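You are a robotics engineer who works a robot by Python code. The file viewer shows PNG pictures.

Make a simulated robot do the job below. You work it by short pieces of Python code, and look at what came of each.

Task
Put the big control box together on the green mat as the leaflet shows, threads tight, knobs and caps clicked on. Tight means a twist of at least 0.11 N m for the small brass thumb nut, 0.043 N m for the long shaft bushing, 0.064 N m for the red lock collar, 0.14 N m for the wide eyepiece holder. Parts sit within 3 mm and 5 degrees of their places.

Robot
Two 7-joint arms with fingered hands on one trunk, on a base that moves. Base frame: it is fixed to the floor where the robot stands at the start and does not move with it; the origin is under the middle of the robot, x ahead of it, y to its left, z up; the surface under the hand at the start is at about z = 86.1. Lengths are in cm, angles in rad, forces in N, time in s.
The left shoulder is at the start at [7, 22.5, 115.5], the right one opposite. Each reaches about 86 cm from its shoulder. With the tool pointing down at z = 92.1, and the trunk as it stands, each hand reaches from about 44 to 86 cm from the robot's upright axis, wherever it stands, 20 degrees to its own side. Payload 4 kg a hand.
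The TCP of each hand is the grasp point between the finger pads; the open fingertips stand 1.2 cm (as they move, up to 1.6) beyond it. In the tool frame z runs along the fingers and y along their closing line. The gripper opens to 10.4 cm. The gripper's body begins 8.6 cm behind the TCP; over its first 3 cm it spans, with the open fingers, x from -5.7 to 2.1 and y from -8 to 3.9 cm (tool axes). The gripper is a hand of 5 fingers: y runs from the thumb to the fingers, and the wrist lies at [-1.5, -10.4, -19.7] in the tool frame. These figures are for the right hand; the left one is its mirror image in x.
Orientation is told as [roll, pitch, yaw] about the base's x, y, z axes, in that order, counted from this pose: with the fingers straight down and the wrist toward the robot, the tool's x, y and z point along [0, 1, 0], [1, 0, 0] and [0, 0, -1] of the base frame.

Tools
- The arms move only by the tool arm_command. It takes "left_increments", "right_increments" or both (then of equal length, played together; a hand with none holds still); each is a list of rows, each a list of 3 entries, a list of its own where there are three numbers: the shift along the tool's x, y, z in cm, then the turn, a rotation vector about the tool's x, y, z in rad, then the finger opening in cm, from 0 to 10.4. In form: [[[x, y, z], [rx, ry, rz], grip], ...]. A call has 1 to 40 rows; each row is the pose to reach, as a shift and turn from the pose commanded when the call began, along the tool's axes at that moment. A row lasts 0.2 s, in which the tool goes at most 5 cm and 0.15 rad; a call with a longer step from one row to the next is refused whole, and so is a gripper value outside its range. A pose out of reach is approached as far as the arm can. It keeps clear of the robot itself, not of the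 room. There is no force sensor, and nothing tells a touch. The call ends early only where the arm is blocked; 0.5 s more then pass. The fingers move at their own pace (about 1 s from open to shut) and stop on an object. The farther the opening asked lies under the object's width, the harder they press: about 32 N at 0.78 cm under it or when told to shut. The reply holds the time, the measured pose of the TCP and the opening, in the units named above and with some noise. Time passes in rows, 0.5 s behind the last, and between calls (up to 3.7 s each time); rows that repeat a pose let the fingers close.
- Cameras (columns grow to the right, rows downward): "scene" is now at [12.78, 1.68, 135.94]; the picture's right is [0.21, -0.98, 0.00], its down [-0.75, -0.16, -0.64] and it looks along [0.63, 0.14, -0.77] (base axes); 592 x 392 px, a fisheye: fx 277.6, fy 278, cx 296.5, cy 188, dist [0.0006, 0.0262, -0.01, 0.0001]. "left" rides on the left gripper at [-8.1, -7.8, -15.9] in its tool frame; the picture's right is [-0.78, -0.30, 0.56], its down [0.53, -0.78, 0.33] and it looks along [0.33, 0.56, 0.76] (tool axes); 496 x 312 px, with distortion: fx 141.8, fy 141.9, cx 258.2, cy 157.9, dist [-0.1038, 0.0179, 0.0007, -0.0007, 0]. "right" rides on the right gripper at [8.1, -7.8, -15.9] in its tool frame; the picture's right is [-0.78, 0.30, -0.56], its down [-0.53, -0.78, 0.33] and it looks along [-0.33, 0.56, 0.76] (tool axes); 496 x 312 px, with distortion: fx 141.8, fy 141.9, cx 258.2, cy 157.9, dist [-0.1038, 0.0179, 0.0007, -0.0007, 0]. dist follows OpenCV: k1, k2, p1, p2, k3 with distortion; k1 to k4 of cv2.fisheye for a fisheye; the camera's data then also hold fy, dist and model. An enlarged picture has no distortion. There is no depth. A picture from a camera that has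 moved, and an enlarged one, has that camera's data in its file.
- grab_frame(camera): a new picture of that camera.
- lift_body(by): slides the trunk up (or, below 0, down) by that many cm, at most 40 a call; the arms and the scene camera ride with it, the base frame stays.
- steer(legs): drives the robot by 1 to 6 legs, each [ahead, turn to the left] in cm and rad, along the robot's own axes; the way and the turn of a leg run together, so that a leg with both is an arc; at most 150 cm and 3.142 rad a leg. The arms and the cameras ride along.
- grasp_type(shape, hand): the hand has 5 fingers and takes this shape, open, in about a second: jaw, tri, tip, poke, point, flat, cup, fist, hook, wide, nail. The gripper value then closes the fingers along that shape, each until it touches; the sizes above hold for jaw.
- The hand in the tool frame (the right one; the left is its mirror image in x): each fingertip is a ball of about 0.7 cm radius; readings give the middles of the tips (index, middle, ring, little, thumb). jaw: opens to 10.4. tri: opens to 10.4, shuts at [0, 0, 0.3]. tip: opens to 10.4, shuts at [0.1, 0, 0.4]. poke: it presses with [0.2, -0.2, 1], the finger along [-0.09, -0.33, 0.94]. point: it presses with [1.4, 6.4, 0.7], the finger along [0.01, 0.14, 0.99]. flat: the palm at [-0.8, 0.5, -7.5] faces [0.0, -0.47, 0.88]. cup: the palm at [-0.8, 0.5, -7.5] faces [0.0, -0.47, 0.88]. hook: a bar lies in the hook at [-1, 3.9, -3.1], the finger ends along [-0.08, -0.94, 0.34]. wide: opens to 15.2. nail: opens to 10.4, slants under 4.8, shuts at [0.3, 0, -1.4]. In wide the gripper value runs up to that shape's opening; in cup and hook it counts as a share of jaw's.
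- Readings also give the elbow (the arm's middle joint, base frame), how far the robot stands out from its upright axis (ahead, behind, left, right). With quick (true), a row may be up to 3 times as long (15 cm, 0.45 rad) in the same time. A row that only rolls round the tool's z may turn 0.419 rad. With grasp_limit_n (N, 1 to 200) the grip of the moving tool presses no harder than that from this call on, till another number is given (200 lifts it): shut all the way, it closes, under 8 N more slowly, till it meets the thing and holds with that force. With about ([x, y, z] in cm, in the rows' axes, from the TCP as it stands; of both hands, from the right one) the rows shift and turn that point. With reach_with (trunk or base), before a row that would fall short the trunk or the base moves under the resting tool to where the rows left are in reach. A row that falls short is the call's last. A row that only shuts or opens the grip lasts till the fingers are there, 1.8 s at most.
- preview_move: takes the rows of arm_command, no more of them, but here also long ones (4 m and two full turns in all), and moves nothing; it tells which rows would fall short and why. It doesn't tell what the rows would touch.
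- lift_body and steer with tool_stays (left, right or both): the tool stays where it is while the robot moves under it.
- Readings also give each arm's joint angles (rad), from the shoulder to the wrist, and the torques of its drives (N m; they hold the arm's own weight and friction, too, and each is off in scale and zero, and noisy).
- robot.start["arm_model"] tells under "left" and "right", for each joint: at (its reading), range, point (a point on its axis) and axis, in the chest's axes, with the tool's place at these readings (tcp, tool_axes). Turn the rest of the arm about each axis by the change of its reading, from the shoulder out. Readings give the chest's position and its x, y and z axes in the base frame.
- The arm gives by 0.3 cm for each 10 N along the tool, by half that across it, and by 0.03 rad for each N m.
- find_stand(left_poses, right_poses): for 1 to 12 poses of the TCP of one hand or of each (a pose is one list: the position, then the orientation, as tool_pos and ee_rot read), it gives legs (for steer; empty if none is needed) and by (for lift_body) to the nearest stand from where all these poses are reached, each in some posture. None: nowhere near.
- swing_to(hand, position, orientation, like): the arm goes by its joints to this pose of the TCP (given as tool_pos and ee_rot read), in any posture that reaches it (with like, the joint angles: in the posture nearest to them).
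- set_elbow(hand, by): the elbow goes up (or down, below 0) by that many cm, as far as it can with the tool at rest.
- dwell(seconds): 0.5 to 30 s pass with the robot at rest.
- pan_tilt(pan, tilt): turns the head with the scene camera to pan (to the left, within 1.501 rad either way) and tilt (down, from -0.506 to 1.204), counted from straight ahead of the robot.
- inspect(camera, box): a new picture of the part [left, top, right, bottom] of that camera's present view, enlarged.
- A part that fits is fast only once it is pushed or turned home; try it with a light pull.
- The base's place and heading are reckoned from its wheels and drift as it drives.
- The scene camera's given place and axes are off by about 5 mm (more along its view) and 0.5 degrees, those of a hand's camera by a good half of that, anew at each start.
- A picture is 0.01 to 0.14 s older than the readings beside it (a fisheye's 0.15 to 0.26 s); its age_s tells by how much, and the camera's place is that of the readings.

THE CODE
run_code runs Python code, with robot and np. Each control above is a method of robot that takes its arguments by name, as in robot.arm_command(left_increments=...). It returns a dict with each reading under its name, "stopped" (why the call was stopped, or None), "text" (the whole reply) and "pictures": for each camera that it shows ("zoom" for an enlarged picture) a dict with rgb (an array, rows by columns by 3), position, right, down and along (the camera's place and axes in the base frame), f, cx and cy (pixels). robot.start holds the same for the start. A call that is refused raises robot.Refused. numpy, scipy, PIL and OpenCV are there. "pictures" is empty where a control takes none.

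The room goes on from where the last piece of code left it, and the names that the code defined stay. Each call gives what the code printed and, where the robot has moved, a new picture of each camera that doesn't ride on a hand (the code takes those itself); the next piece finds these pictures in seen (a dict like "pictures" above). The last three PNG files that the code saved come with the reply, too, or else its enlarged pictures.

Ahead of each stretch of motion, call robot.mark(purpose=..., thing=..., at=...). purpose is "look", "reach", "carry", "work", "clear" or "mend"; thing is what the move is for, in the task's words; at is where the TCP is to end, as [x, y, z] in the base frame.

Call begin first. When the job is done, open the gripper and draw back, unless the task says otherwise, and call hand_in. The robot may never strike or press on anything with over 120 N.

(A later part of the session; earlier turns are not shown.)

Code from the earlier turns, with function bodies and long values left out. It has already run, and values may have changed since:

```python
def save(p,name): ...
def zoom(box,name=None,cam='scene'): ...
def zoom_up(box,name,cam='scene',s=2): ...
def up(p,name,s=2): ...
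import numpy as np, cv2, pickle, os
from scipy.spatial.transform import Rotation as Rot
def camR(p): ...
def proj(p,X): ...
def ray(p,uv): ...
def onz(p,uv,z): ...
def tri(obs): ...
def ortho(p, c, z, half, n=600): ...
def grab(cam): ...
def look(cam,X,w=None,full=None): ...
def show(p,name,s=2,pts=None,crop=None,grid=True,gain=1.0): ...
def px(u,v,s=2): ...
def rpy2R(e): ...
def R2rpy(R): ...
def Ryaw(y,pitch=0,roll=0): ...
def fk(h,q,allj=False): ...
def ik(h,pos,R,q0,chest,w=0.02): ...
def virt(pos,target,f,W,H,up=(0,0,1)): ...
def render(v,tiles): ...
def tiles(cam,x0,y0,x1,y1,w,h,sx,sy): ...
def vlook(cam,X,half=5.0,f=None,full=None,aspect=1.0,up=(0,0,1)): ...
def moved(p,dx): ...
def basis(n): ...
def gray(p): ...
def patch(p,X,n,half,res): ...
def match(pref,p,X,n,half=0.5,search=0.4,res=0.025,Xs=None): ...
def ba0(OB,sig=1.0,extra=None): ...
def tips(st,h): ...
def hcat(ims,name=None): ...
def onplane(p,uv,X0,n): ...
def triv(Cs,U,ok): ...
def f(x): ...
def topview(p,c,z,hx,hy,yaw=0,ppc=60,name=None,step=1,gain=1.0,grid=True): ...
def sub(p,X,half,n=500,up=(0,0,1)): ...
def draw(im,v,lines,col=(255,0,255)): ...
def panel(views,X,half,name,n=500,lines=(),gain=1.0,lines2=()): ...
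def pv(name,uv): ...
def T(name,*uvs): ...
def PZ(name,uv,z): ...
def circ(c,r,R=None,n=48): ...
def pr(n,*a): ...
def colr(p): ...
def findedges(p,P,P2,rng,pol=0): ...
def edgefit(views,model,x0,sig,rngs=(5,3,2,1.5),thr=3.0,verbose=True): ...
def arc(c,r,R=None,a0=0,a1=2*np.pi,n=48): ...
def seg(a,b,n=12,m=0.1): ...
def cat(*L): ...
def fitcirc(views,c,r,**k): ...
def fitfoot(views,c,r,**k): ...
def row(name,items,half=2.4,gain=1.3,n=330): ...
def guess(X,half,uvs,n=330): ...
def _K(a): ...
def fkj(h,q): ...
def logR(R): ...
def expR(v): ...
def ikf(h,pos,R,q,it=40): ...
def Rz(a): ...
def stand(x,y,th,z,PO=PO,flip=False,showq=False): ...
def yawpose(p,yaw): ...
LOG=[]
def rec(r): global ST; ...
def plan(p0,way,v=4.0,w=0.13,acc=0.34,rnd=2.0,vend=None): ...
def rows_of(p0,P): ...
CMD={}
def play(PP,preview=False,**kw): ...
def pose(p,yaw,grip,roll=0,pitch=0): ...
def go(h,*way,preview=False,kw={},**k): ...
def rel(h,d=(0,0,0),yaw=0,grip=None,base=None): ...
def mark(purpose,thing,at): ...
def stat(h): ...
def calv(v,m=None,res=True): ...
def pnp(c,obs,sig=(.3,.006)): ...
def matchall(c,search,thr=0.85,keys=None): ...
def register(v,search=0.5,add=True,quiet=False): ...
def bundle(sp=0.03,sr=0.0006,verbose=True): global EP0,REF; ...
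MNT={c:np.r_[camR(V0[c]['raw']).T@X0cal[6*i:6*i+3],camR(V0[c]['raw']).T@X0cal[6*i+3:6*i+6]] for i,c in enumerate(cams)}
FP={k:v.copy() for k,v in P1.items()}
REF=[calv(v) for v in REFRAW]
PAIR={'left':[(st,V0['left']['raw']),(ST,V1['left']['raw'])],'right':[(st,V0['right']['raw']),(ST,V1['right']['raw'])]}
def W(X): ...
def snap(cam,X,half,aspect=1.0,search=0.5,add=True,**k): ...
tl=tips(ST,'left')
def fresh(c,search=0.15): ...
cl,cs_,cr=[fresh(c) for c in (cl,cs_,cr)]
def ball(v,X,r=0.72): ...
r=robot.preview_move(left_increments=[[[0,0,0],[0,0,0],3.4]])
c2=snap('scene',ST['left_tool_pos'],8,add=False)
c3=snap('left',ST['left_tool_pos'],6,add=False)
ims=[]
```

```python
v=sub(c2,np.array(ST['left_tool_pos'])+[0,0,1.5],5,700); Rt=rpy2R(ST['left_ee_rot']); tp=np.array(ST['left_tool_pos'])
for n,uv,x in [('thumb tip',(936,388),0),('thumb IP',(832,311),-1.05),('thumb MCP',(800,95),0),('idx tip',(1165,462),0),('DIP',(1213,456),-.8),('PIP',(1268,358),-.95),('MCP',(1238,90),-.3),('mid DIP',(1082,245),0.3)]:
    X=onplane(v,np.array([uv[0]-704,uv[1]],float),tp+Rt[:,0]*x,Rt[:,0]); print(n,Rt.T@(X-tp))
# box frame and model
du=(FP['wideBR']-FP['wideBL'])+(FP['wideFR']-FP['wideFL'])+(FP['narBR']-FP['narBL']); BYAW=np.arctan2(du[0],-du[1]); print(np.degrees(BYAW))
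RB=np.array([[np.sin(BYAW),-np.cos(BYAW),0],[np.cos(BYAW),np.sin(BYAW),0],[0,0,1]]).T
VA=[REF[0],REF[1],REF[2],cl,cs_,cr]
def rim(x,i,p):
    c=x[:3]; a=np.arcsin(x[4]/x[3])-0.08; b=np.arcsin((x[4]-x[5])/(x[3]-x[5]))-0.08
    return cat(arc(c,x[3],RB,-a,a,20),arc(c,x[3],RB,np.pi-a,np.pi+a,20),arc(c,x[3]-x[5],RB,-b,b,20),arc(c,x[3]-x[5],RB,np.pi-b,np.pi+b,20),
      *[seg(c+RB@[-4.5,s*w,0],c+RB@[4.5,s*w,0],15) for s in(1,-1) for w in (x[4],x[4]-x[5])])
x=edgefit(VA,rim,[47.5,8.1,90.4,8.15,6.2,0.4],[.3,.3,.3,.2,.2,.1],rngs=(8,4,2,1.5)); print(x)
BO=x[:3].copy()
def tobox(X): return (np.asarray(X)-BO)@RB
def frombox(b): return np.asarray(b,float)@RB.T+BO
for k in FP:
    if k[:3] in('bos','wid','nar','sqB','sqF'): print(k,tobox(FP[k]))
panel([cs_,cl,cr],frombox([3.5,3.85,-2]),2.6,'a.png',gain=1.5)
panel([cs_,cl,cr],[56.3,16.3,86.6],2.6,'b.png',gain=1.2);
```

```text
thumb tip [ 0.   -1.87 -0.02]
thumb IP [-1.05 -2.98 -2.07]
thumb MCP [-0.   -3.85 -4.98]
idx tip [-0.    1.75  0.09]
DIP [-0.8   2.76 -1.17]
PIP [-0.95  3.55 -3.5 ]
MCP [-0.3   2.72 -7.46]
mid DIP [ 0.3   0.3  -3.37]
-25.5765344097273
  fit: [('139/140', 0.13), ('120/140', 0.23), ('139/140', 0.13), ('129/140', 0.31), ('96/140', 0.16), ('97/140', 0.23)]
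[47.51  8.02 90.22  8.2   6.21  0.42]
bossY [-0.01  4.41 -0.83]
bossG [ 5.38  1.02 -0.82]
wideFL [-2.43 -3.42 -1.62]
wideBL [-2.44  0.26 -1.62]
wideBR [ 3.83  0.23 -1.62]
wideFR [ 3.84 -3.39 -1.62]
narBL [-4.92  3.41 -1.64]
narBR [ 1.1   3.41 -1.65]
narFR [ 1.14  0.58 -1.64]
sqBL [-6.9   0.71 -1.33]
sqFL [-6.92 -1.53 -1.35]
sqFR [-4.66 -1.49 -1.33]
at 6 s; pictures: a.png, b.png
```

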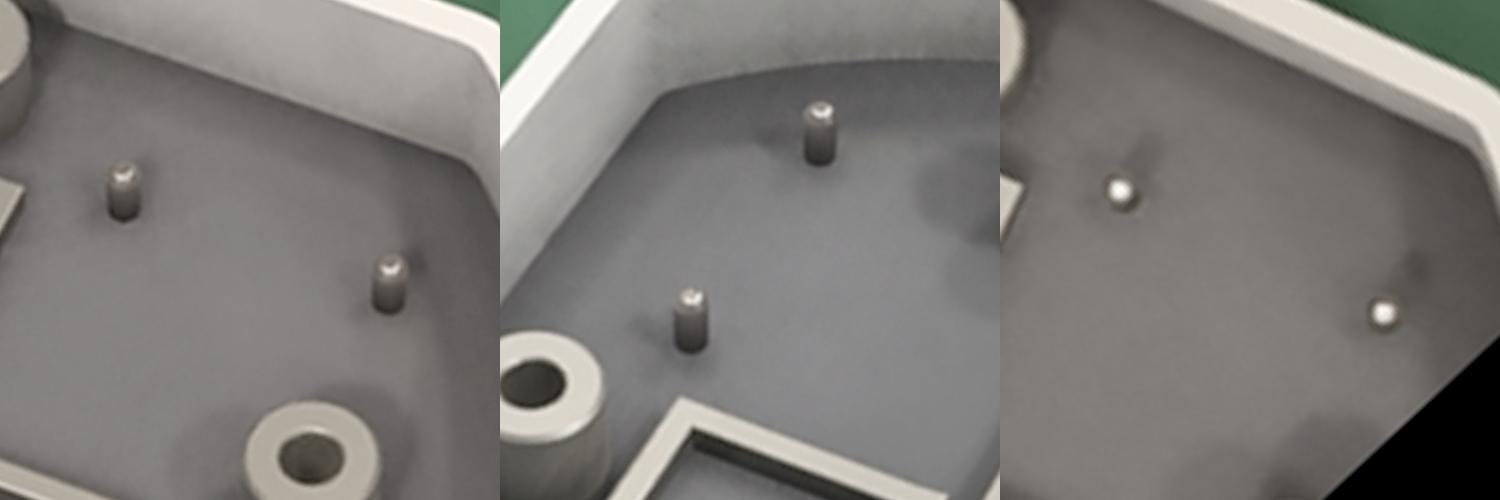

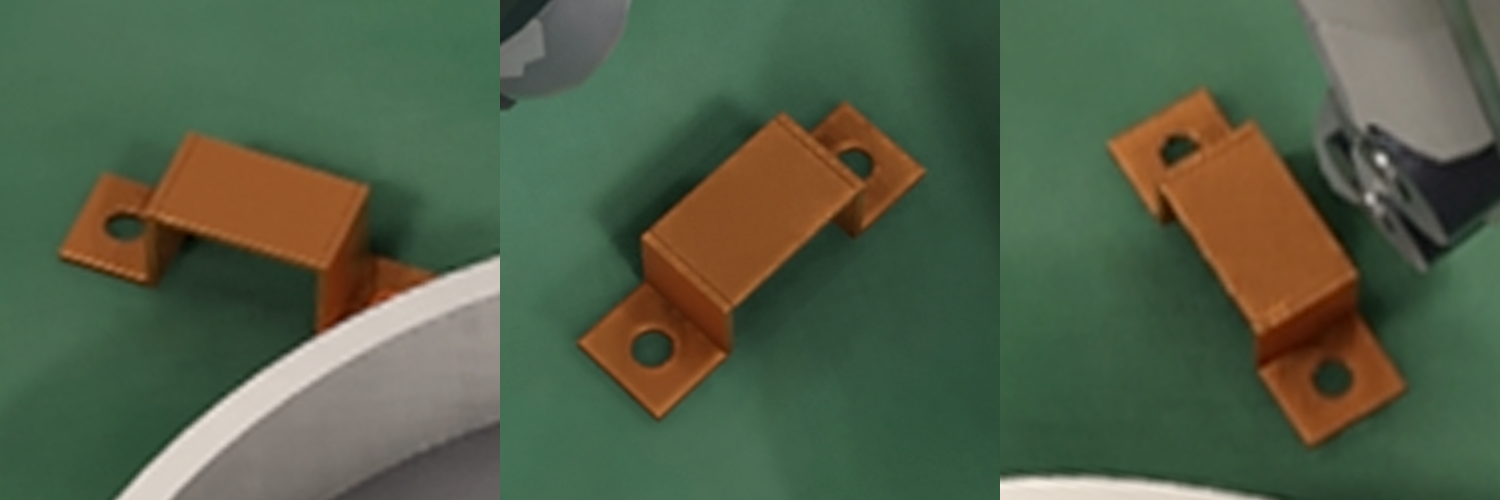

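```python
for n,a in [('pin1 top',((124,168),(691,295),(1120,189))),('pin2 top',((391,261),(820,107),(1384,312))),('pin1 base',((124,207),(691,340),(1123,197))),('pin2 base',((389,301),(819,153),(1382,318))),('floor corner',((470,162),(660,92)))]:
    X,e=T('a',*a); print(n,tobox(X),e)
def poly(pts,n=8,m=0.12,closed=True):
    pts=list(pts); return cat(*[seg(a,b,n,m) for a,b in zip(pts,pts[1:]+pts[:1] if closed else pts[1:])])
def rect(x0,x1,y0,y1,z): return np.array([[x0,y0,z],[x1,y0,z],[x1,y1,z],[x0,y1,z]],float)
def xf(L,c,R): return [l@R.T+c for l in L]
def brk_edges(H=1.2):
    return cat(poly(rect(-1.01,1.01,-.6,.6,H),10),*[cat(seg([s*2,-.6,.08],[s*2,.6,.08],6),seg([s*1.05,-.6,.08],[s*2,-.6,.08],5),seg([s*1.05,.6,.08],[s*2,.6,.08],5),arc([s*1.5,0,.08],.21,n=10)) for s in(1,-1)])
def brk_lines(c,R,H=1.2):
    L=[np.array([[-2,y,.08],[-1.01,y,.08],[-1.01,y,H],[1.01,y,H],[1.01,y,.08],[2,y,.08]]) for y in(-.6,.6)]
    L+=[np.array([[x,-.6,z],[x,.6,z]]) for x,z in((-2,.08),(2,.08),(-1.01,H),(1.01,H))]+[circ([s*1.5,0,.08],.21) for s in(1,-1)]
    return xf(L,c,R)
x=edgefit([cl,cs_,cr,REF[1]],lambda x,i,p:xf(brk_edges(x[4]),x[:3],Rz(x[3])),[56.4,16.27,86.12,np.radians(-96.5),1.2],[.3,.3,.2,.05,.1],rngs=(6,3,2,1.5)); print(x,np.degrees(x[3])); BRK=x.copy()
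panel([cs_,cl,cr],[56.3,16.3,86.6],2.6,'b.png',gain=1.2,lines=brk_lines(x[:3],Rz(x[3]),x[4]))
# finger spheres, relative to the tip's middle: (outward, up, radius)
def chain(pts):
    o=[]
    for a,b in zip(pts,pts[1:]): o+=[np.array(a)+(np.array(b)-a)*t for t in np.linspace(0,1,6)]
    return np.array(o)
IDX=chain([(0,0,.72),(1.0,1.26,.78),(1.8,3.6,.9),(1.0,7.5,1)]); THU=chain([(0,0,.76),(1.1,2.05,.92),(2.0,5,1.2)])
def walldist(b):
    r=np.hypot(b[:,0],b[:,1]); sd=np.maximum(r-8.0,np.abs(b[:,1])-6.0); return np.hypot(np.maximum(np.abs(sd)-0.21,0),np.maximum(b[:,2],0))
def clear(ch,tip,out,lean):
    out=np.array([np.cos(out),np.sin(out),0]); side=np.array([out[1],-out[0],0]); upv=np.array([0,0,np.cos(lean)])+side*np.sin(lean)
    b=np.array(tip)+ch[:,:1]*out+ch[:,1:2]*upv; return (walldist(b)-ch[:,2]).min().round(2)
for name,ch in(('index',IDX),('thumb',THU)):
    for op in (0,0.25):
        print(name,op,[(ang,ln,float(clear(ch,[3.5+1.75+op,3.75-1.75*np.tan(np.radians(ang)),-2+1.35],-np.radians(ang),np.radians(ln)))) for ang in(0,10) for ln in (0,15,30)])
```

```text
pin1 top [ 2.09  3.8  -1.3 ] 0.025
pin2 top [ 5.08  3.81 -1.28] 0.013
pin1 base [ 2.08  3.79 -1.97] 0.016
pin2 base [ 5.07  3.8  -1.95] 0.021
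floor corner [ 5.18  5.79 -1.98] 0.0
  fit: [('85/92', 0.21), ('67/92', 0.33), ('86/92', 0.29), ('92/92', 0.21)]
[56.3  16.22 86.27 -1.68  1.14] -96.06376655092811
index 0 [(0, 0, -0.01), (0, 15, 0.09), (0, 30, 0.14), (10, 0, 0.19), (10, 15, 0.32), (10, 30, 0.42)]
index 0.25 [(0, 0, -0.19), (0, 15, -0.1), (0, 30, -0.05), (10, 0, 0.01), (10, 15, 0.14), (10, 30, 0.21)]
thumb 0 [(0, 0, 0.12), (0, 15, 0.24), (0, 30, 0.32), (10, 0, 0.31), (10, 15, 0.47), (10, 30, 0.59)]
thumb 0.25 [(0, 0, -0.04), (0, 15, 0.06), (0, 30, 0.12), (10, 0, 0.13), (10, 15, 0.27), (10, 30, 0.38)]
at 6 s; pictures: b.png
```

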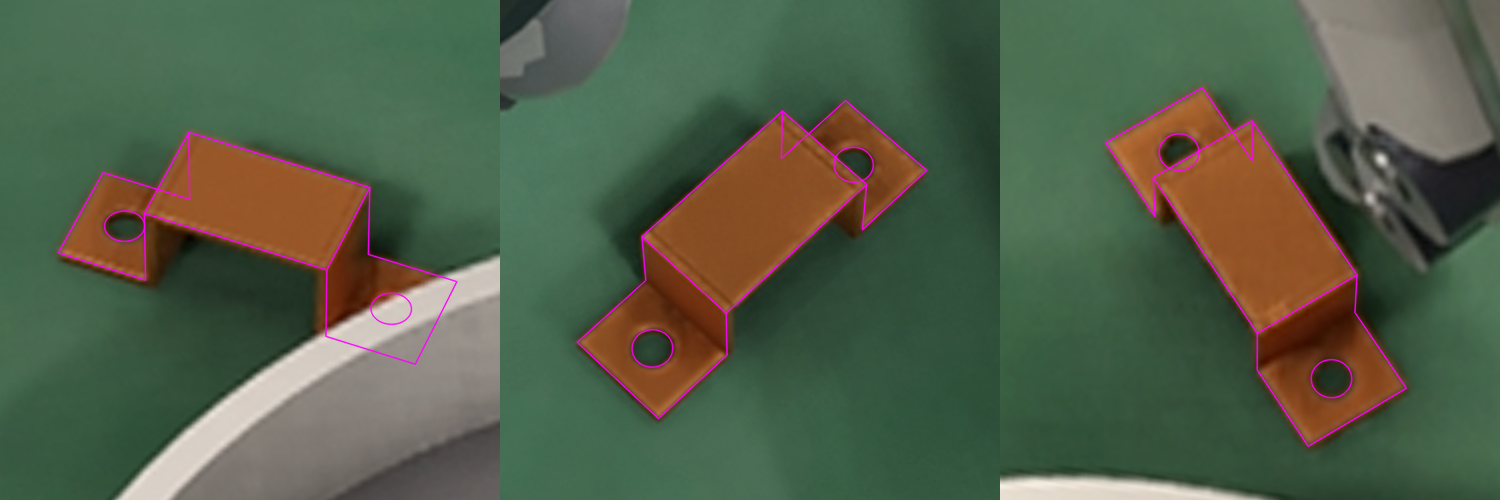

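```python
lib12=r'''
CO={'left':np.array([-8.08,-7.75,-15.92]),'right':np.array([8.08,-7.75,-15.92])}
def _cr(h):
    M=sum(rpy2R(s[h+'_ee_rot']).T@camR(raw) for s,raw in PAIR[h]); U,S,Vt=np.linalg.svd(M); return U@Vt
def tcp_raw(h,raw):
    R=camR(raw)@_cr(h).T; return np.array(raw['position'])-R@CO[h],R
def tcp_of(c):
    """TCP pose in my world frame from a registered hand view"""
    h=c['cam']; m=MNT[h]; Rr=camR(c['raw']); D=camR(c)@camR(c['orig']).T@expR(Rr@m[3:]).T
    Rn=D@Rr; pn=c['position']-Rn@m[:3]; R=Rn@_cr(h).T
    return pn-R@CO[h],R
def vec(p,R,h):
    e=R2rpy(R); e[2]+=2*np.pi*np.round((CMD[h][5]-e[2])/(2*np.pi)); return np.r_[p,e,CMD[h][6]]
OFF={'left':np.zeros(7),'right':np.zeros(7)}
def offset(c,quiet=False):
    h=c['cam']; a=vec(*tcp_of(c),h)-CMD[h]; b=vec(*tcp_raw(h,c['raw']),h)-CMD[h]
    if not quiet: print(h,'seen-cmd',a[:3],np.degrees(a[3:6]),' raw-cmd',b[:3],np.degrees(b[3:6]))
    OFF[h]=a; return a
def gplan(h,way,grip=None,at=0,hold=0,**k):
    """rows with a stepped grip: value `grip` from row `at` on (negative: from the end)"""
    P=plan(CMD[h],[np.r_[w[:6],CMD[h][6]] for w in way],**k)
    if hold: P=np.vstack([P]+[P[-1]]*hold)
    if grip is not None: P[at:,6]=grip
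    return P
def grip(h,g,limit=None,n=1):
    P=np.array([CMD[h]]*n); P[:,6]=g
    return play({h:P},**({'grasp_limit_n':limit} if limit else {}))
def cyc(o=None):
    globals().update(o or {})
'''
open('lib12.py','w').write(lib12); exec(lib12)
offset(cl); offset(cr)
MAT=86.22
yaw=np.degrees(BRK[3])-10
y_=np.array([np.cos(np.radians(yaw)),np.sin(np.radians(yaw)),0])
pc=np.r_[BRK[:2],MAT+0.98]+np.array([-0.05,0,0])
for op in (2.9,2.05):
    tipb=tobox(pc+y_*(op/2+.73)); o=y_@RB
    print(op,[(ln,float(clear(IDX,tipb,np.arctan2(o[1],o[0]),np.radians(ln)))) for ln in (-15,0,15)])
```

```text
left seen-cmd [ 0.06 -0.1  -0.1 ] [ 0.01  0.04 -0.33]  raw-cmd [ 0.1  -0.11 -0.07] [-0.05  0.11 -0.32]
right seen-cmd [ 0.19 -0.28 -0.07] [ 0.03 -0.07 -0.03]  raw-cmd [ 0.22 -0.25  0.02] [-0.02  0.02 -0.02]
2.9 [(-15, 0.41), (0, -0.16), (15, -0.7)]
2.05 [(-15, 0.71), (0, 0.15), (15, -0.37)]
at 6 s; pictures: none, as the robot has not moved
```

```python
yaw=np.degrees(BRK[3])-11
y_=np.array([np.cos(np.radians(yaw)),np.sin(np.radians(yaw)),0])
pc=np.r_[BRK[:2],MAT+0.98]-y_*0.1
tipb=tobox(pc+y_*(2.8/2+.73)); o=y_@RB
print(clear(IDX,tipb,np.arctan2(o[1],o[0]),np.radians(-7)),[clear(IDX,[3.58+1.73+op,3.8-1.73*np.tan(np.radians(11)),-0.65],-np.radians(11),np.radians(-7)) for op in(0,.25)])
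def at_tip(pc,yaw,g,roll=0,pitch=0,dz=0.36,h=None):
    p=pose(pc,yaw,g,roll,pitch); p[:3]-=rpy2R(p[3:6])[:,2]*dz
    return p-OFF[h] if h else p
tgt=at_tip(pc,yaw,2.8,roll=-7,h='left')
mark('reach','orange bracket',tgt)
P=gplan('left',[rel('left',(0,0,2.5),base=tgt),tgt],2.8,v=2.0,hold=1); print(len(P))
play({'left':P}); stat('left')
cl=snap('left',[54,13,88],9,1.2); cs_=snap('scene',[54,11,89],9,1.3); offset(cl)
tl=tips(ST,'left')
hcat([panel([v],pc,3.5,None,600,lines=[ball(v,tl[0]),ball(v,tl[4])]+brk_lines(BRK[:3],Rz(BRK[3]),BRK[4]),gain=1.4) for v in (cl,cs_)],'a.png');
```

```text
0.21 [np.float64(0.07), np.float64(-0.11)]
7
left t 8.1 pos [56.48, 16.46, 87.61] rot [-0.125, -0.005, -1.86] gap 2.88 | cmd [56.31 16.41 87.65] [  -7.    -0.  -106.7] 2.8
   q [1.239, 0.133, -1.117, 0.852, 1.717, -1.682, -1.396] tips [[0.0, 2.06, 0.42], [0.9, -0.37, -4.71], [2.54, -0.58, -5.58], [3.78, -0.89, -6.2], [-0.02, -2.25, 0.31]] chest [3.07, 0.3, 115.74]
left 10 features 10 near; dx [-0.05 -0.11  0.08] mrad [-0.1 -2.7  1.1] median px 0.22
scene 10 features 10 near; dx [-0.03 -0.08 -0.02] mrad [ 0.8 -0.5 -0.3] median px 0.13
left seen-cmd [ 0.24 -0.09  0.02] [ 0.1  -0.16  0.13]  raw-cmd [ 0.24  0.01 -0.06] [-0.05 -0.2   0.07]
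at 8 s; pictures: scene, a.png
```

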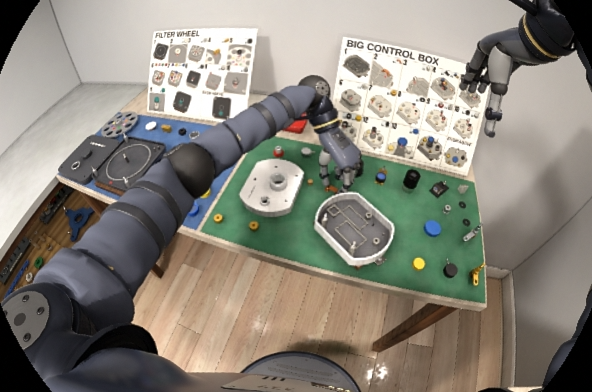

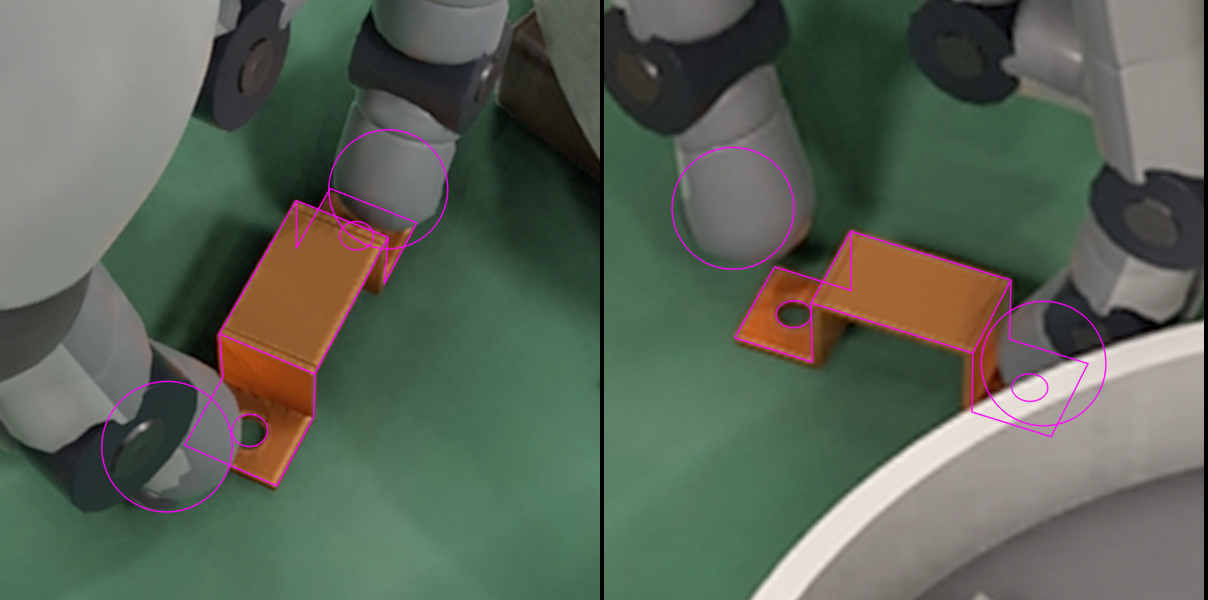

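```python
vs=[sub(v,pc,3.5,600) for v in (cl,cs_)]
Rk=Rz(BRK[3]); tp,Rt=tcp_of(cl)
for n,a,b in(('thumb',(170,441),(748,203)),('index',(391,178),(1052,352))):
    X,e=tri([(vs[0],np.array(a,float)),(vs[1],np.array(b,float)-[604,0])]); print(n,(X-np.r_[BRK[:2],MAT])@Rk,e,Rt.T@(X-tp))
print([(t-np.r_[BRK[:2],MAT])@Rk for t in tl[[4,0]]],[(tp+Rt@np.array(t)-np.r_[BRK[:2],MAT])@Rk for t in np.array(ST['left_fingertips'])[[4,0]]])
```

```text
thumb [-2.36  0.56  1.08] [0.072, 0.072] [-0.05 -2.26  0.38]
index [ 1.84 -0.26  1.16] [0.033, 0.033] [-0.09  2.01  0.32]
[array([-2.48,  0.51,  1.07]), array([ 1.76, -0.27,  0.98])] [array([-2.34,  0.59,  1.14]), array([ 1.9 , -0.19,  1.05])]
at 8 s; pictures: none, as the robot has not moved
```

```python
t=rel('left',Rk@[0.12,-0.16,-0.12])
P=np.array([t,t,t]); P[2,6]=0
play({'left':P},grasp_limit_n=8); stat('left')
cl=snap('left',[54,13,88],9,1.2,add=False); cs_=snap('scene',[54,11,89],9,1.3,add=False); offset(cl)
tl=tips(ST,'left')
hcat([panel([v],pc,3.5,None,600,lines=[ball(v,tl[0]),ball(v,tl[4])]+brk_lines(BRK[:3],Rz(BRK[3]),BRK[4]),gain=1.4) for v in (cl,cs_)],'a.png');
```

```text
left t 10.1 pos [56.35, 16.37, 87.58] rot [-0.125, -0.005, -1.86] gap 1.74 | cmd [56.13 16.3  87.53] [  -7.    -0.  -106.7] 0.0
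   q [1.234, 0.136, -1.115, 0.866, 1.716, -1.679, -1.389] tips [[0.03, 1.4, 0.41], [0.9, -0.4, -5.37], [2.43, -0.7, -6.14], [3.52, -0.73, -6.7], [-0.01, -1.74, 0.34]] chest [3.07, 0.3, 115.74]
left 10 features 10 near; dx [-0.15 -0.13  0.03] mrad [-0.3 -3.   0.4] median px 0.2
scene 10 features 10 near; dx [-0.03 -0.1  -0.02] mrad [ 0.8 -0.5 -0.4] median px 0.11
left seen-cmd [ 0.25 -0.11  0.04] [ 0.11 -0.14  0.14]  raw-cmd [ 0.35  0.02 -0.01] [-0.06 -0.17  0.12]
at 10 s; pictures: scene, a.png
```

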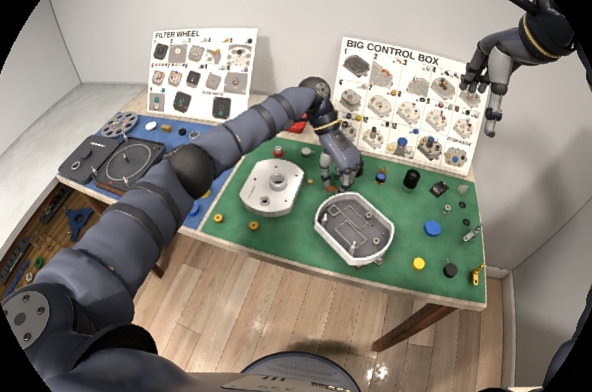

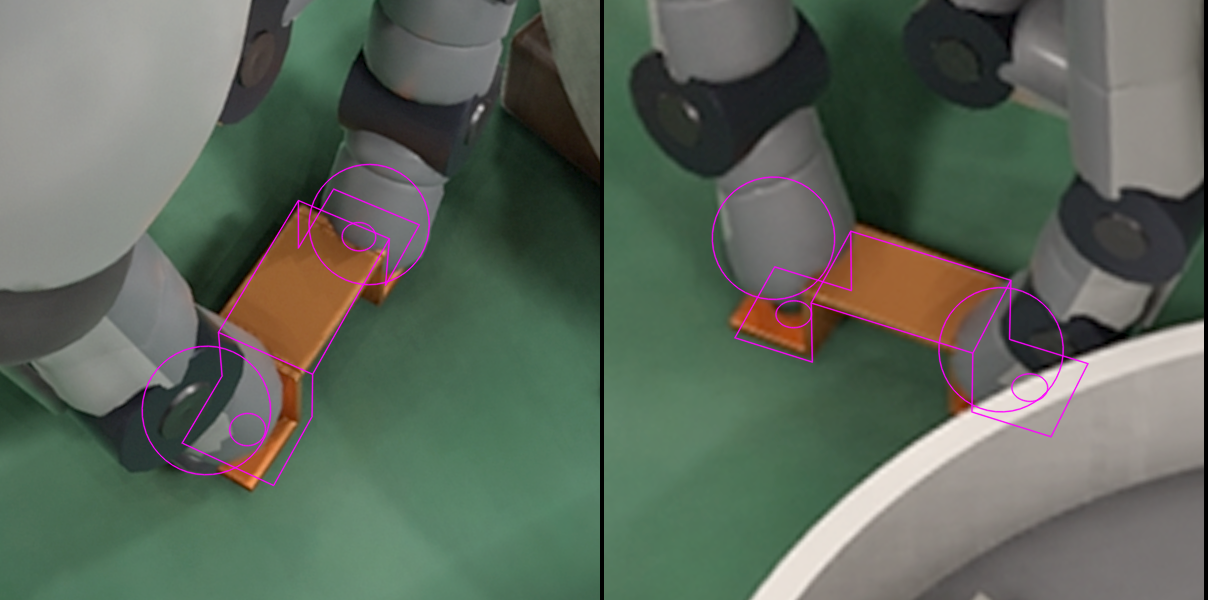

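```python
lib13=r'''
def fingers(st,h,tp=None,Rt=None):
    """spheres that stand for thumb and index, base frame"""
    if tp is None: tp,Rt=np.array(st[h+'_tool_pos']),rpy2R(st[h+'_ee_rot'])
    t=np.array(st[h+'_fingertips']); o=[]
    for ch,tip,s in((IDX,t[0],1),(THU,t[4],-1)):
        o.append(np.c_[(tip+np.c_[0*ch[:,0],s*ch[:,0],-ch[:,1]])@Rt.T+tp,ch[:,2]])
    return np.vstack(o)
def hidden(p,P,S,m=0.12):
    d=P-p['position']; L=np.linalg.norm(d,axis=1); d=d/L[:,None]; c=S[:,:3]-p['position']; t=d@c.T
    dist=np.sqrt(np.maximum((c*c).sum(1)[None]-t*t,0))
    return ((dist<S[None,:,3]+m)&(t<L[:,None]+0.3)).any(1)
def fitpose(views,E,c,R,S=None,sig=(.2,.2,.2,.08,.08,.1),vis=None,**k):
    """E: edge samples in the part's frame, or function (view,c,R)->samples"""
    Es=[]
    for p in views:
        e=E(p,c,R) if callable(E) else E; ok=np.ones(len(e[0]),bool)
        if S is not None: ok&=~hidden(p,e[0]@R.T+c,S)
        if vis is not None: ok&=vis(p,e[0]@R.T+c)
        Es.append([a[ok] for a in e] if ok.sum()>2 else None)
    def m(x,i,p):
        if Es[i] is None: return None
        return xf(Es[i][:2],c+x[:3],expR(x[3:])@R)+list(Es[i][2:])
    x=edgefit(views,m,np.zeros(6),sig,**k)
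    return c+x[:3],expR(x[3:])@R
def tilt(R): return np.degrees(np.arccos(min(1,R[2,2]))).round(2)
def byaw(R): 
    M=RB.T@R; return np.degrees(np.arctan2(M[1,0],M[0,0])).round(2)
def rep(n,c,R): print(n,'box pos',tobox(c),'yaw',byaw(R),'lean (u,v) deg',np.degrees((RB.T@R)[:2,2]))
def cmd_for(h,c,R,c2,R2):
    """command that brings a held part from (c,R) to (c2,R2)"""
    D=R2@R.T; p=CMD[h][:3]+OFF[h][:3]
    return vec(c2+D@(p-c)-OFF[h][:3],D@rpy2R(CMD[h][3:6]),h)
def rimvis(p,P):
    a=tobox(p['position']); b=tobox(P); t=np.clip((0-b[:,2])/(a[2]-b[:,2]),0,1)[:,None]; q=b+(a-b)*t
    sd=lambda q:np.maximum(np.hypot(q[:,0],q[:,1])-8.0,np.abs(q[:,1])-6.0)
    return (b[:,2]>0)|((sd(b)<0)&(sd(q)<-0.3))|((sd(b)>0)&(sd(q)>0.3))
'''
open('lib13.py','w').write(lib13); exec(lib13)
Sf=fingers(ST,'left',*tcp_of(cl))
c,R=fitpose([cl,cs_],brk_edges(BRK[4]),BRK[:3],Rz(BRK[3]-0.06),Sf,vis=rimvis,rngs=(8,5,3,2,1.5)); print(c,np.degrees(Rot.from_matrix(R).as_euler('xyz')))
hcat([panel([v],pc,3.5,None,600,lines=brk_lines(c,R,BRK[4]),gain=1.4) for v in (cl,cs_)],'a.png');
```

```text
fit: [('25/32', 0.27), ('33/40', 0.28)]
[56.39 16.33 86.28] [  2.71   0.66 -99.62]
at 10 s; pictures: a.png
```

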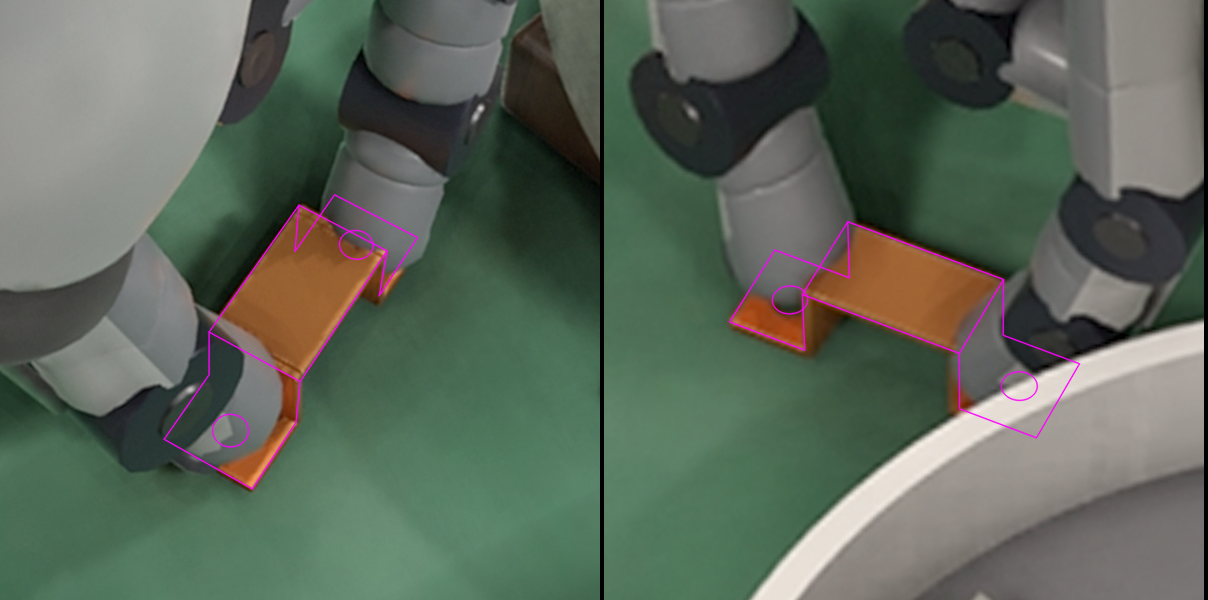

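```python
lib14=r'''
HELD={}
def hold(h,c,R,cv=None):
    p,Rt=tcp_of(cv) if cv is not None else (CMD[h][:3]+OFF[h][:3],rpy2R(CMD[h][3:6]+OFF[h][3:6]))
    HELD[h]=(Rt.T@(c-p),Rt.T@R)
def held(h,cv=None):
    p,Rt=tcp_of(cv) if cv is not None else (CMD[h][:3]+OFF[h][:3],rpy2R(CMD[h][3:6]+OFF[h][3:6]))
    return p+Rt@HELD[h][0],Rt@HELD[h][1]
def place(h,c2,R2,near=None):
    """command that puts the held part at (c2,R2)"""
    Rt=R2@HELD[h][1].T; p=vec(c2-Rt@HELD[h][0],Rt,h)-np.r_[OFF[h][:6],0]
    if near is not None: p[5]+=2*np.pi*np.round((np.radians(near)-p[5])/(2*np.pi))
    return p
def atz(p,z): p=p.copy(); p[2]=z; return p
'''
open('lib14.py','w').write(lib14); exec(lib14)
hold('left',c,Rz(np.radians(-99.62)),cl)
tgt=place('left',frombox([3.58,3.8,-0.45]),RB); print(tgt)
mark('carry','orange bracket',place('left',frombox([3.58,3.8,-1.6]),RB))
P=gplan('left',[atz(CMD['left'],94),atz(tgt,94),tgt],v=3,hold=1); print(len(P))
play({'left':P}); stat('left')
def both(h,X,half=7,add=True,other=False):
    a=snap(h,X,half,1.2,add=add); b=snap('scene',X,half+2,1.3,add=False); offset(a)
    return (a,b)
cl,cs_=both('left',frombox([1,1,-1]))
c,R=held('left',cl); Sf=fingers(ST,'left',*tcp_of(cl)); rep('pred',c,R)
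c,R=fitpose([cl,cs_],brk_edges(BRK[4]),c,R,Sf,vis=rimvis,rngs=(6,4,3,2,1.5)); rep('fit',c,R)
pins=[np.array([frombox([u,3.8,-2]),frombox([u,3.8,-1.28])]) for u in(2.08,5.08)]
hcat([panel([v],c,3.2,None,650,lines=brk_lines(c,R,BRK[4]),lines2=pins,gain=1.4) for v in (cl,cs_)],'a.png');
```

```text
[49.1   3.13 91.02 -0.12 -0.   -2.14  0.  ]
11
left t 12.7 pos [49.0, 3.1, 91.03] rot [-0.123, 0.002, -2.145] gap 1.75 | cmd [49.1   3.13 91.02] [  -7.    -0.  -122.7] 0.0
   q [1.237, -0.016, -1.19, 1.134, 1.758, -1.693, -1.223] tips [[-0.11, 1.36, 0.34], [0.8, -0.32, -5.86], [2.49, -0.42, -6.46], [3.67, -0.47, -7.07], [-0.01, -1.74, 0.34]] chest [3.05, 0.28, 115.74]
left 9 features 9 near; dx [ 0.03 -0.1   0.07] mrad [ 0.  -0.8  1. ] median px 0.17
scene 11 features 11 near; dx [ 0.04 -0.03  0.  ] mrad [ 0.2  0.3 -0.8] median px 0.1
left seen-cmd [ 0.11 -0.16  0.05] [ 0.06  0.24 -0.16]  raw-cmd [ 0.06 -0.07 -0.03] [ 0.02  0.22 -0.22]
pred box pos [ 3.68  3.69 -0.44] yaw -0.3 lean (u,v) deg [ 0.38 -0.  ]
  fit: [('25/31', 0.18), ('29/31', 0.11)]
fit box pos [ 3.71  3.73 -0.51] yaw -1.85 lean (u,v) deg [ 1.43 -4.59]
at 13 s; pictures: scene, a.png
```

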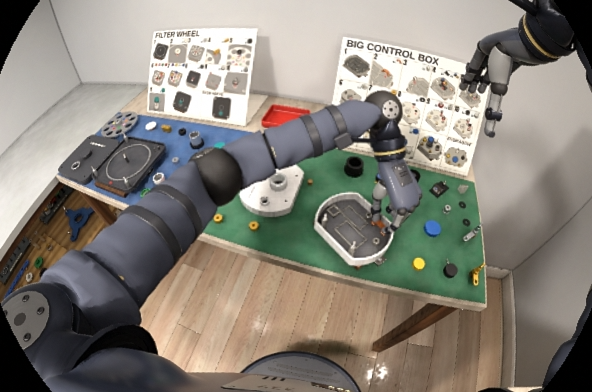

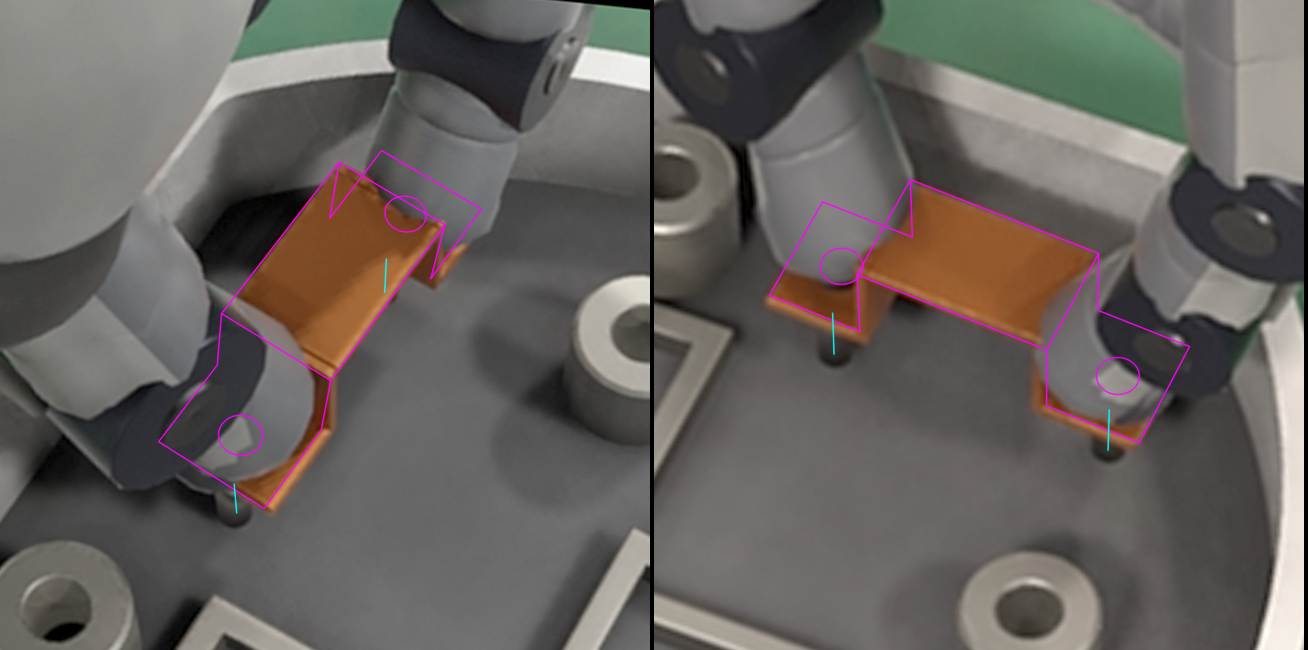

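```python
hold('left',c,R,cl)
R2=Rz(np.radians(1.85))@R
t1=place('left',frombox([3.58,3.815,-0.9]),R2); t2=place('left',frombox([3.58,3.815,-1.56]),R2)
P=np.array([t1,(t1+t2)/2,t2,t2]); play({'left':P}); stat('left')
cl,cs_=both('left',frombox([1,1,-1]),add=False)
c,R=held('left',cl); Sf=fingers(ST,'left',*tcp_of(cl)); rep('pred',c,R)
c,R=fitpose([cl,cs_],brk_edges(BRK[4]),c,R,Sf,vis=rimvis,rngs=(4,3,2,1.5)); rep('fit',c,R)
hcat([panel([v],c,3.2,None,650,lines2=pins,gain=1.4) for v in (cl,cs_)],'a.png');
```

```text
left t 13.7 pos [49.38, 3.26, 90.17] rot [-0.122, 0.001, -2.107] gap 1.75 | cmd [49.23  3.2  89.97] [  -7.    -0.  -120.8] 0.0
   q [1.222, -0.005, -1.19, 1.138, 1.742, -1.669, -1.208] tips [[-0.11, 1.36, 0.34], [0.8, -0.32, -5.86], [2.49, -0.42, -6.46], [3.67, -0.47, -7.07], [-0.21, -1.65, 0.31]] chest [2.96, 0.29, 115.76]
left 9 features 9 near; dx [-0.   -0.02  0.18] mrad [-1.7 -1.9 -0.7] median px 0.14
scene 9 features 9 near; dx [ 0.06 -0.03 -0.04] mrad [ 0.2  0.2 -0.8] median px 0.08
left seen-cmd [ 0.15 -0.14  0.27] [0.14 0.21 0.02]  raw-cmd [ 0.13 -0.09  0.07] [0.   0.24 0.06]
pred box pos [ 3.54  3.85 -1.34] yaw 0.18 lean (u,v) deg [ 1.55 -4.62]
  fit: [('20/23', 0.1), ('30/32', 0.13)]
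fit box pos [ 3.49  3.78 -1.33] yaw 3.65 lean (u,v) deg [ 0.87 -4.12]
at 14 s; pictures: scene, a.png
```

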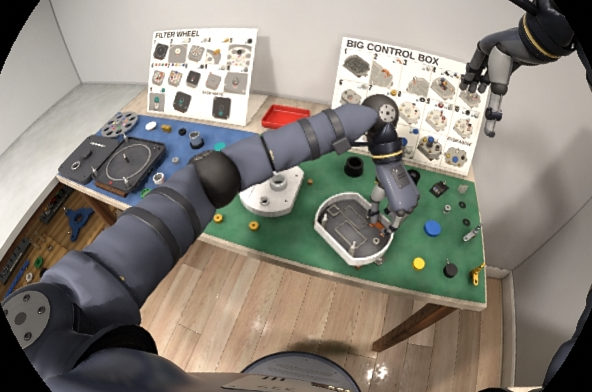

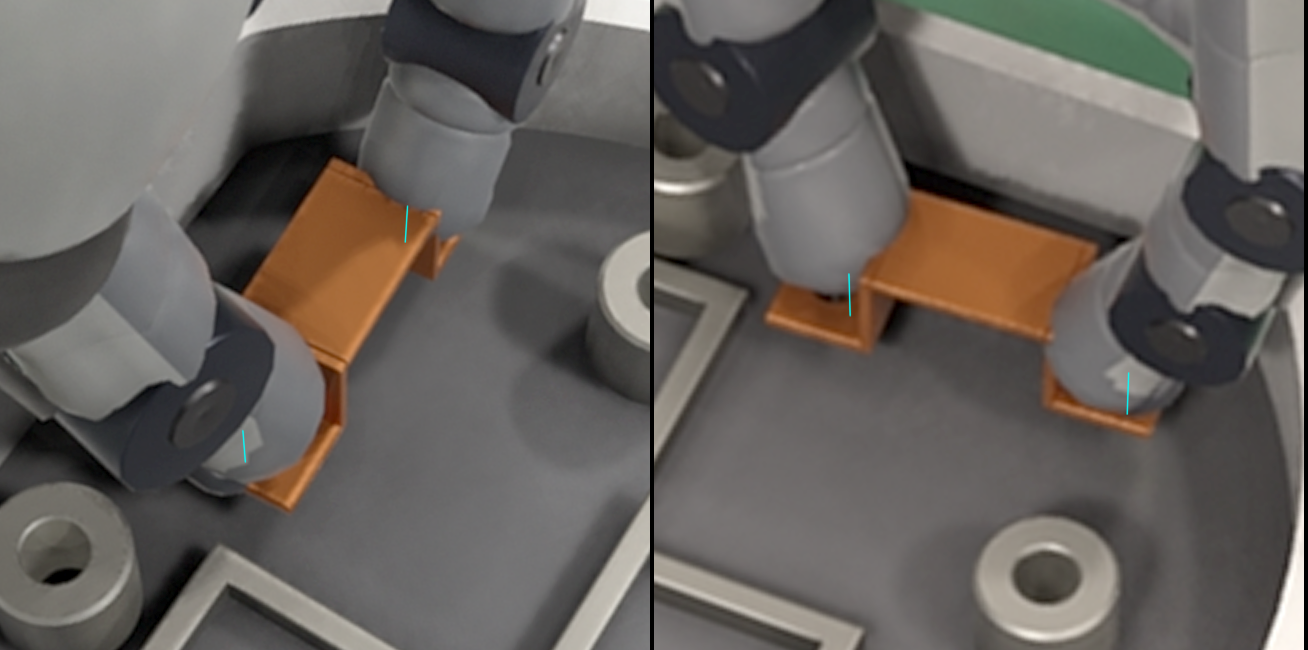

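```python
cr=snap('right',frombox([1,1,-1]),9,1.2,add=False)
def pinl(u): return [circ(frombox([u,3.8,-1.42]),.15),circ(frombox([u,3.8,-1.29]),.05),circ(frombox([u,3.8,-2]),.15)]
hcat([panel([v],frombox([2.3,3.8,-1.1]),1.3,None,500,gain=1.8) for v in (cl,cs_,cr)],'a.png')
hcat([panel([v],c+[0,0,.4],2.6,None,700,lines=brk_lines(c,R,BRK[4]),lines2=pinl(2.08)+pinl(5.08),gain=1.6) for v in (cl,cs_)],'b.png')
for l in LOG[-4:]: print(l['left_joint torques'])
```

```text
right 10 features 10 near; dx [ 0.08 -0.07  0.05] mrad [-0.5 -1.9 -0.8] median px 0.14
[28.88, -0.99, 7.46, 4.23, 0.8, -0.02, 0.07]
[27.84, -0.75, 7.57, 3.74, 0.9, -0.1, 0.06]
[24.83, -1.86, 8.83, 3.35, 0.89, 0.03, 0.04]
[22.66, -1.99, 6.71, 2.95, 0.42, 0.0, 0.02]
at 14 s; pictures: a.png, b.png
```

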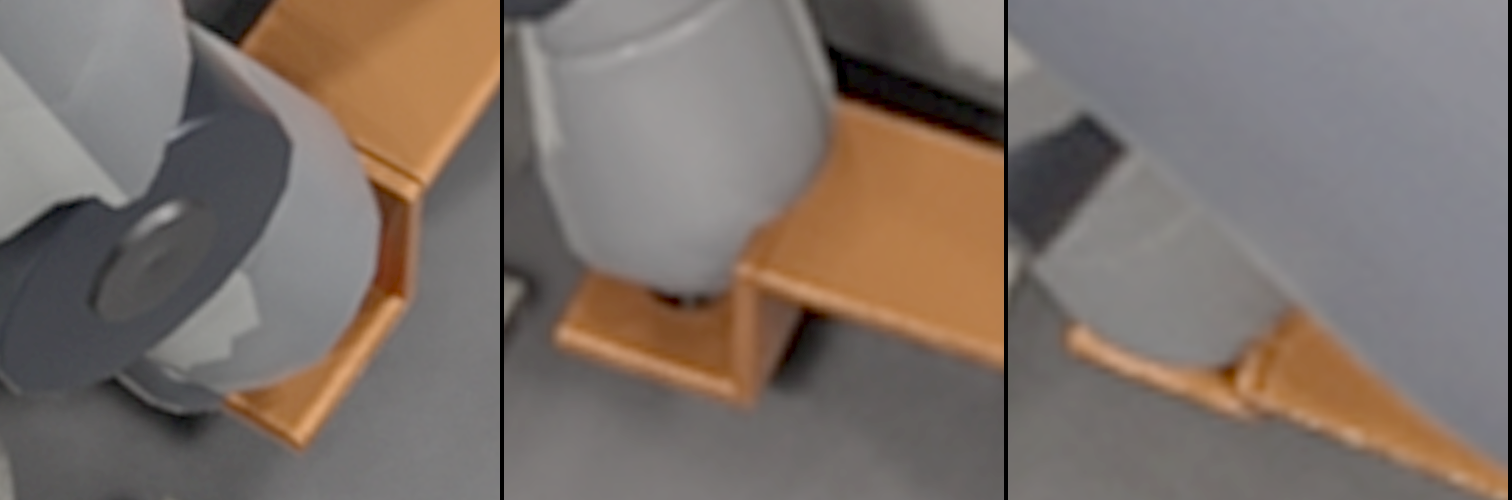

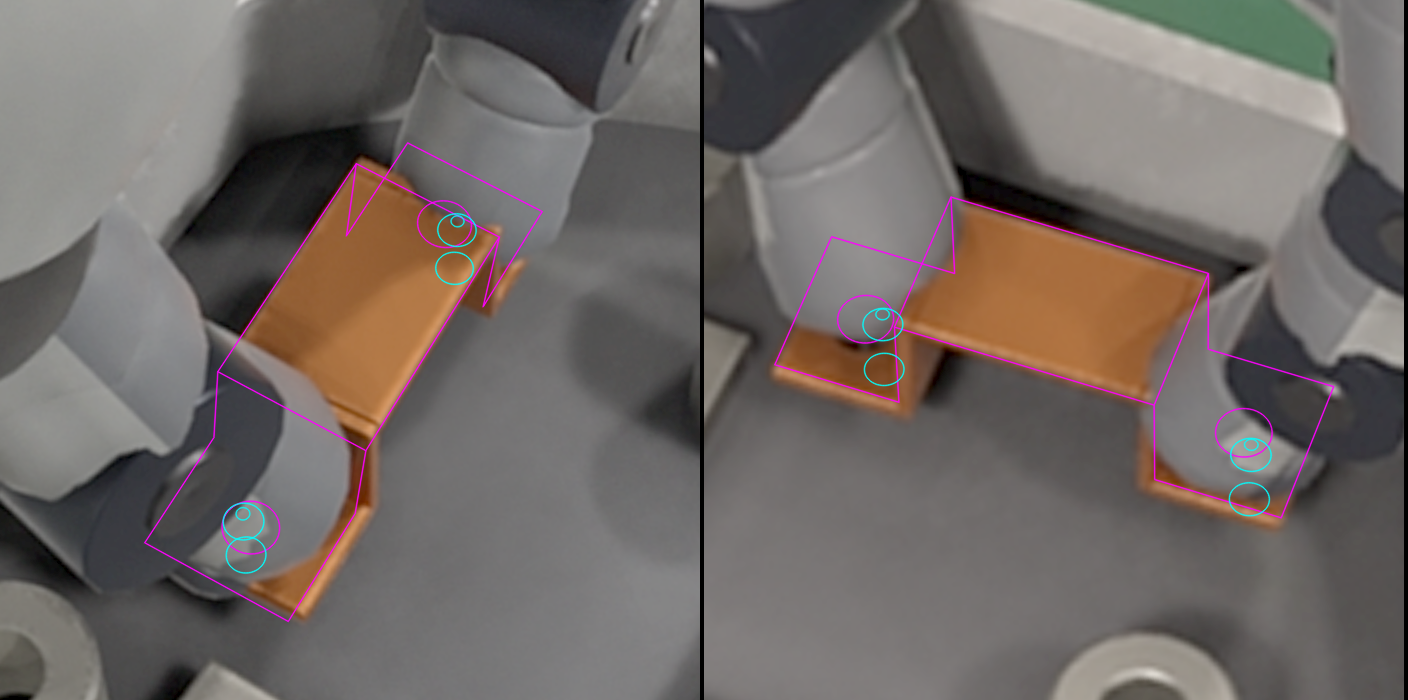

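```python
panel([cl,cs_,cr],frombox([2.3,3.4,-0.8]),1.2,'a.png',gain=1.6)
panel([cl,cs_,cr],frombox([4.7,3.6,-0.7]),1.4,'b.png',gain=1.6);
```

```text
at 14 s; pictures: a.png, b.png
```

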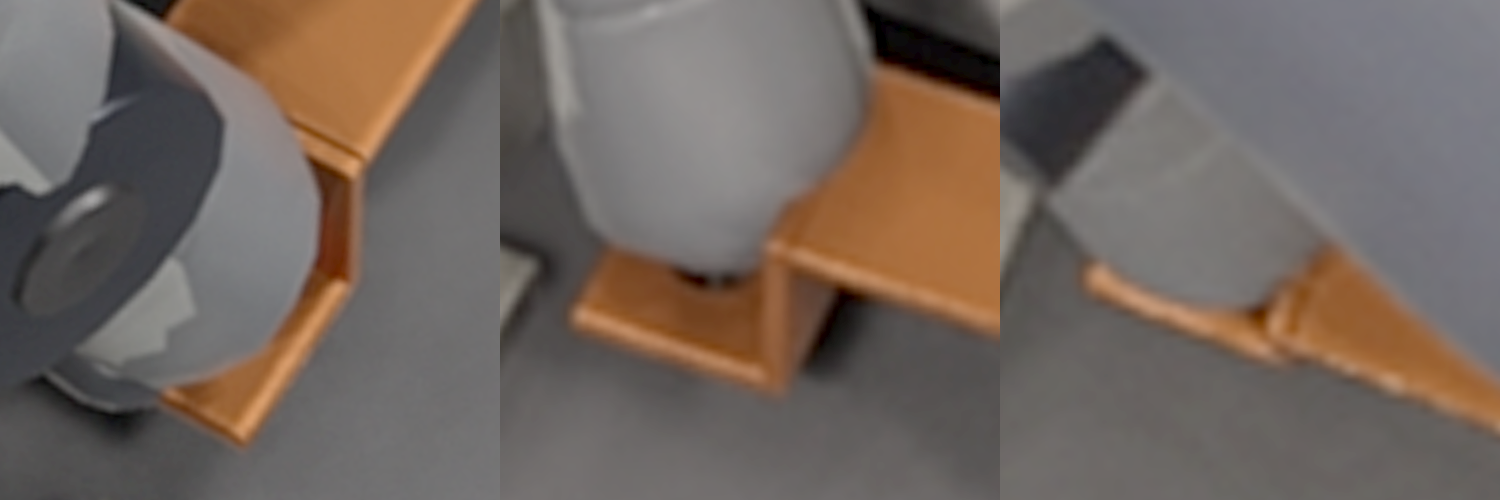

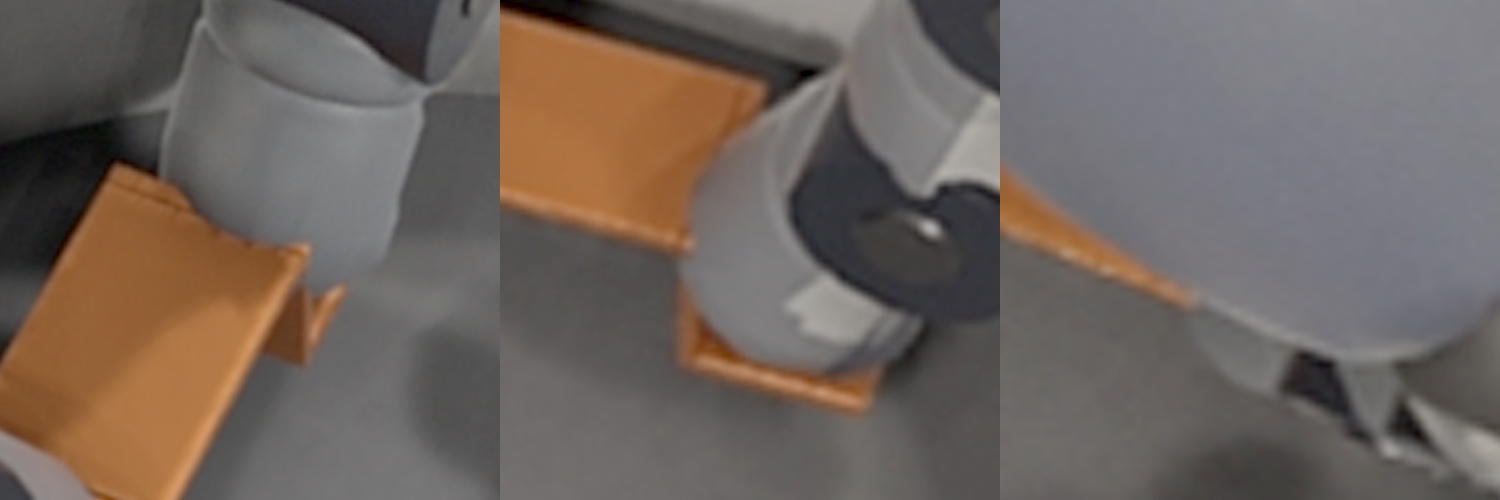

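```python
for n,nm,a in [('top FL','a',((358,170),(768,250),(1270,330))),('top FL h+s','a',((358,170),(768,250))),('top FL s+r','a',((768,250),(1270,330))),('foot FL','a',((243,438),(571,315),(1084,283))),('foot FL h+s','a',((243,438),(571,315))),('foot FL s+r','a',((571,315),(1084,283))),('top BR','b',((116,160),(769,84))),('leg R bottom inner','b',((305,368),(677,362)))]:
    X,e=T(nm,*a); print(n,tobox(X),e)
print(tobox(cl['position']),tobox(cs_['position']),tobox(cr['position']))
```

```text
top FL [ 2.62  3.02 -0.11] 0.043
top FL h+s [ 2.61  2.99 -0.07] 0.027
top FL s+r [ 2.6   3.04 -0.19] 0.027
foot FL [ 1.59  2.94 -1.16] 0.024
foot FL h+s [ 1.59  2.93 -1.16] 0.021
foot FL s+r [ 1.58  2.94 -1.19] 0.014
top BR [ 4.54  4.34 -0.13] 0.016
leg R bottom inner [ 4.46  3.11 -1.27] 0.006
[-5.02 -1.69 17.13] [ 17.14 -27.62  46.68] [ 7.57  0.09 44.83]
at 14 s; pictures: none, as the robot has not moved
```

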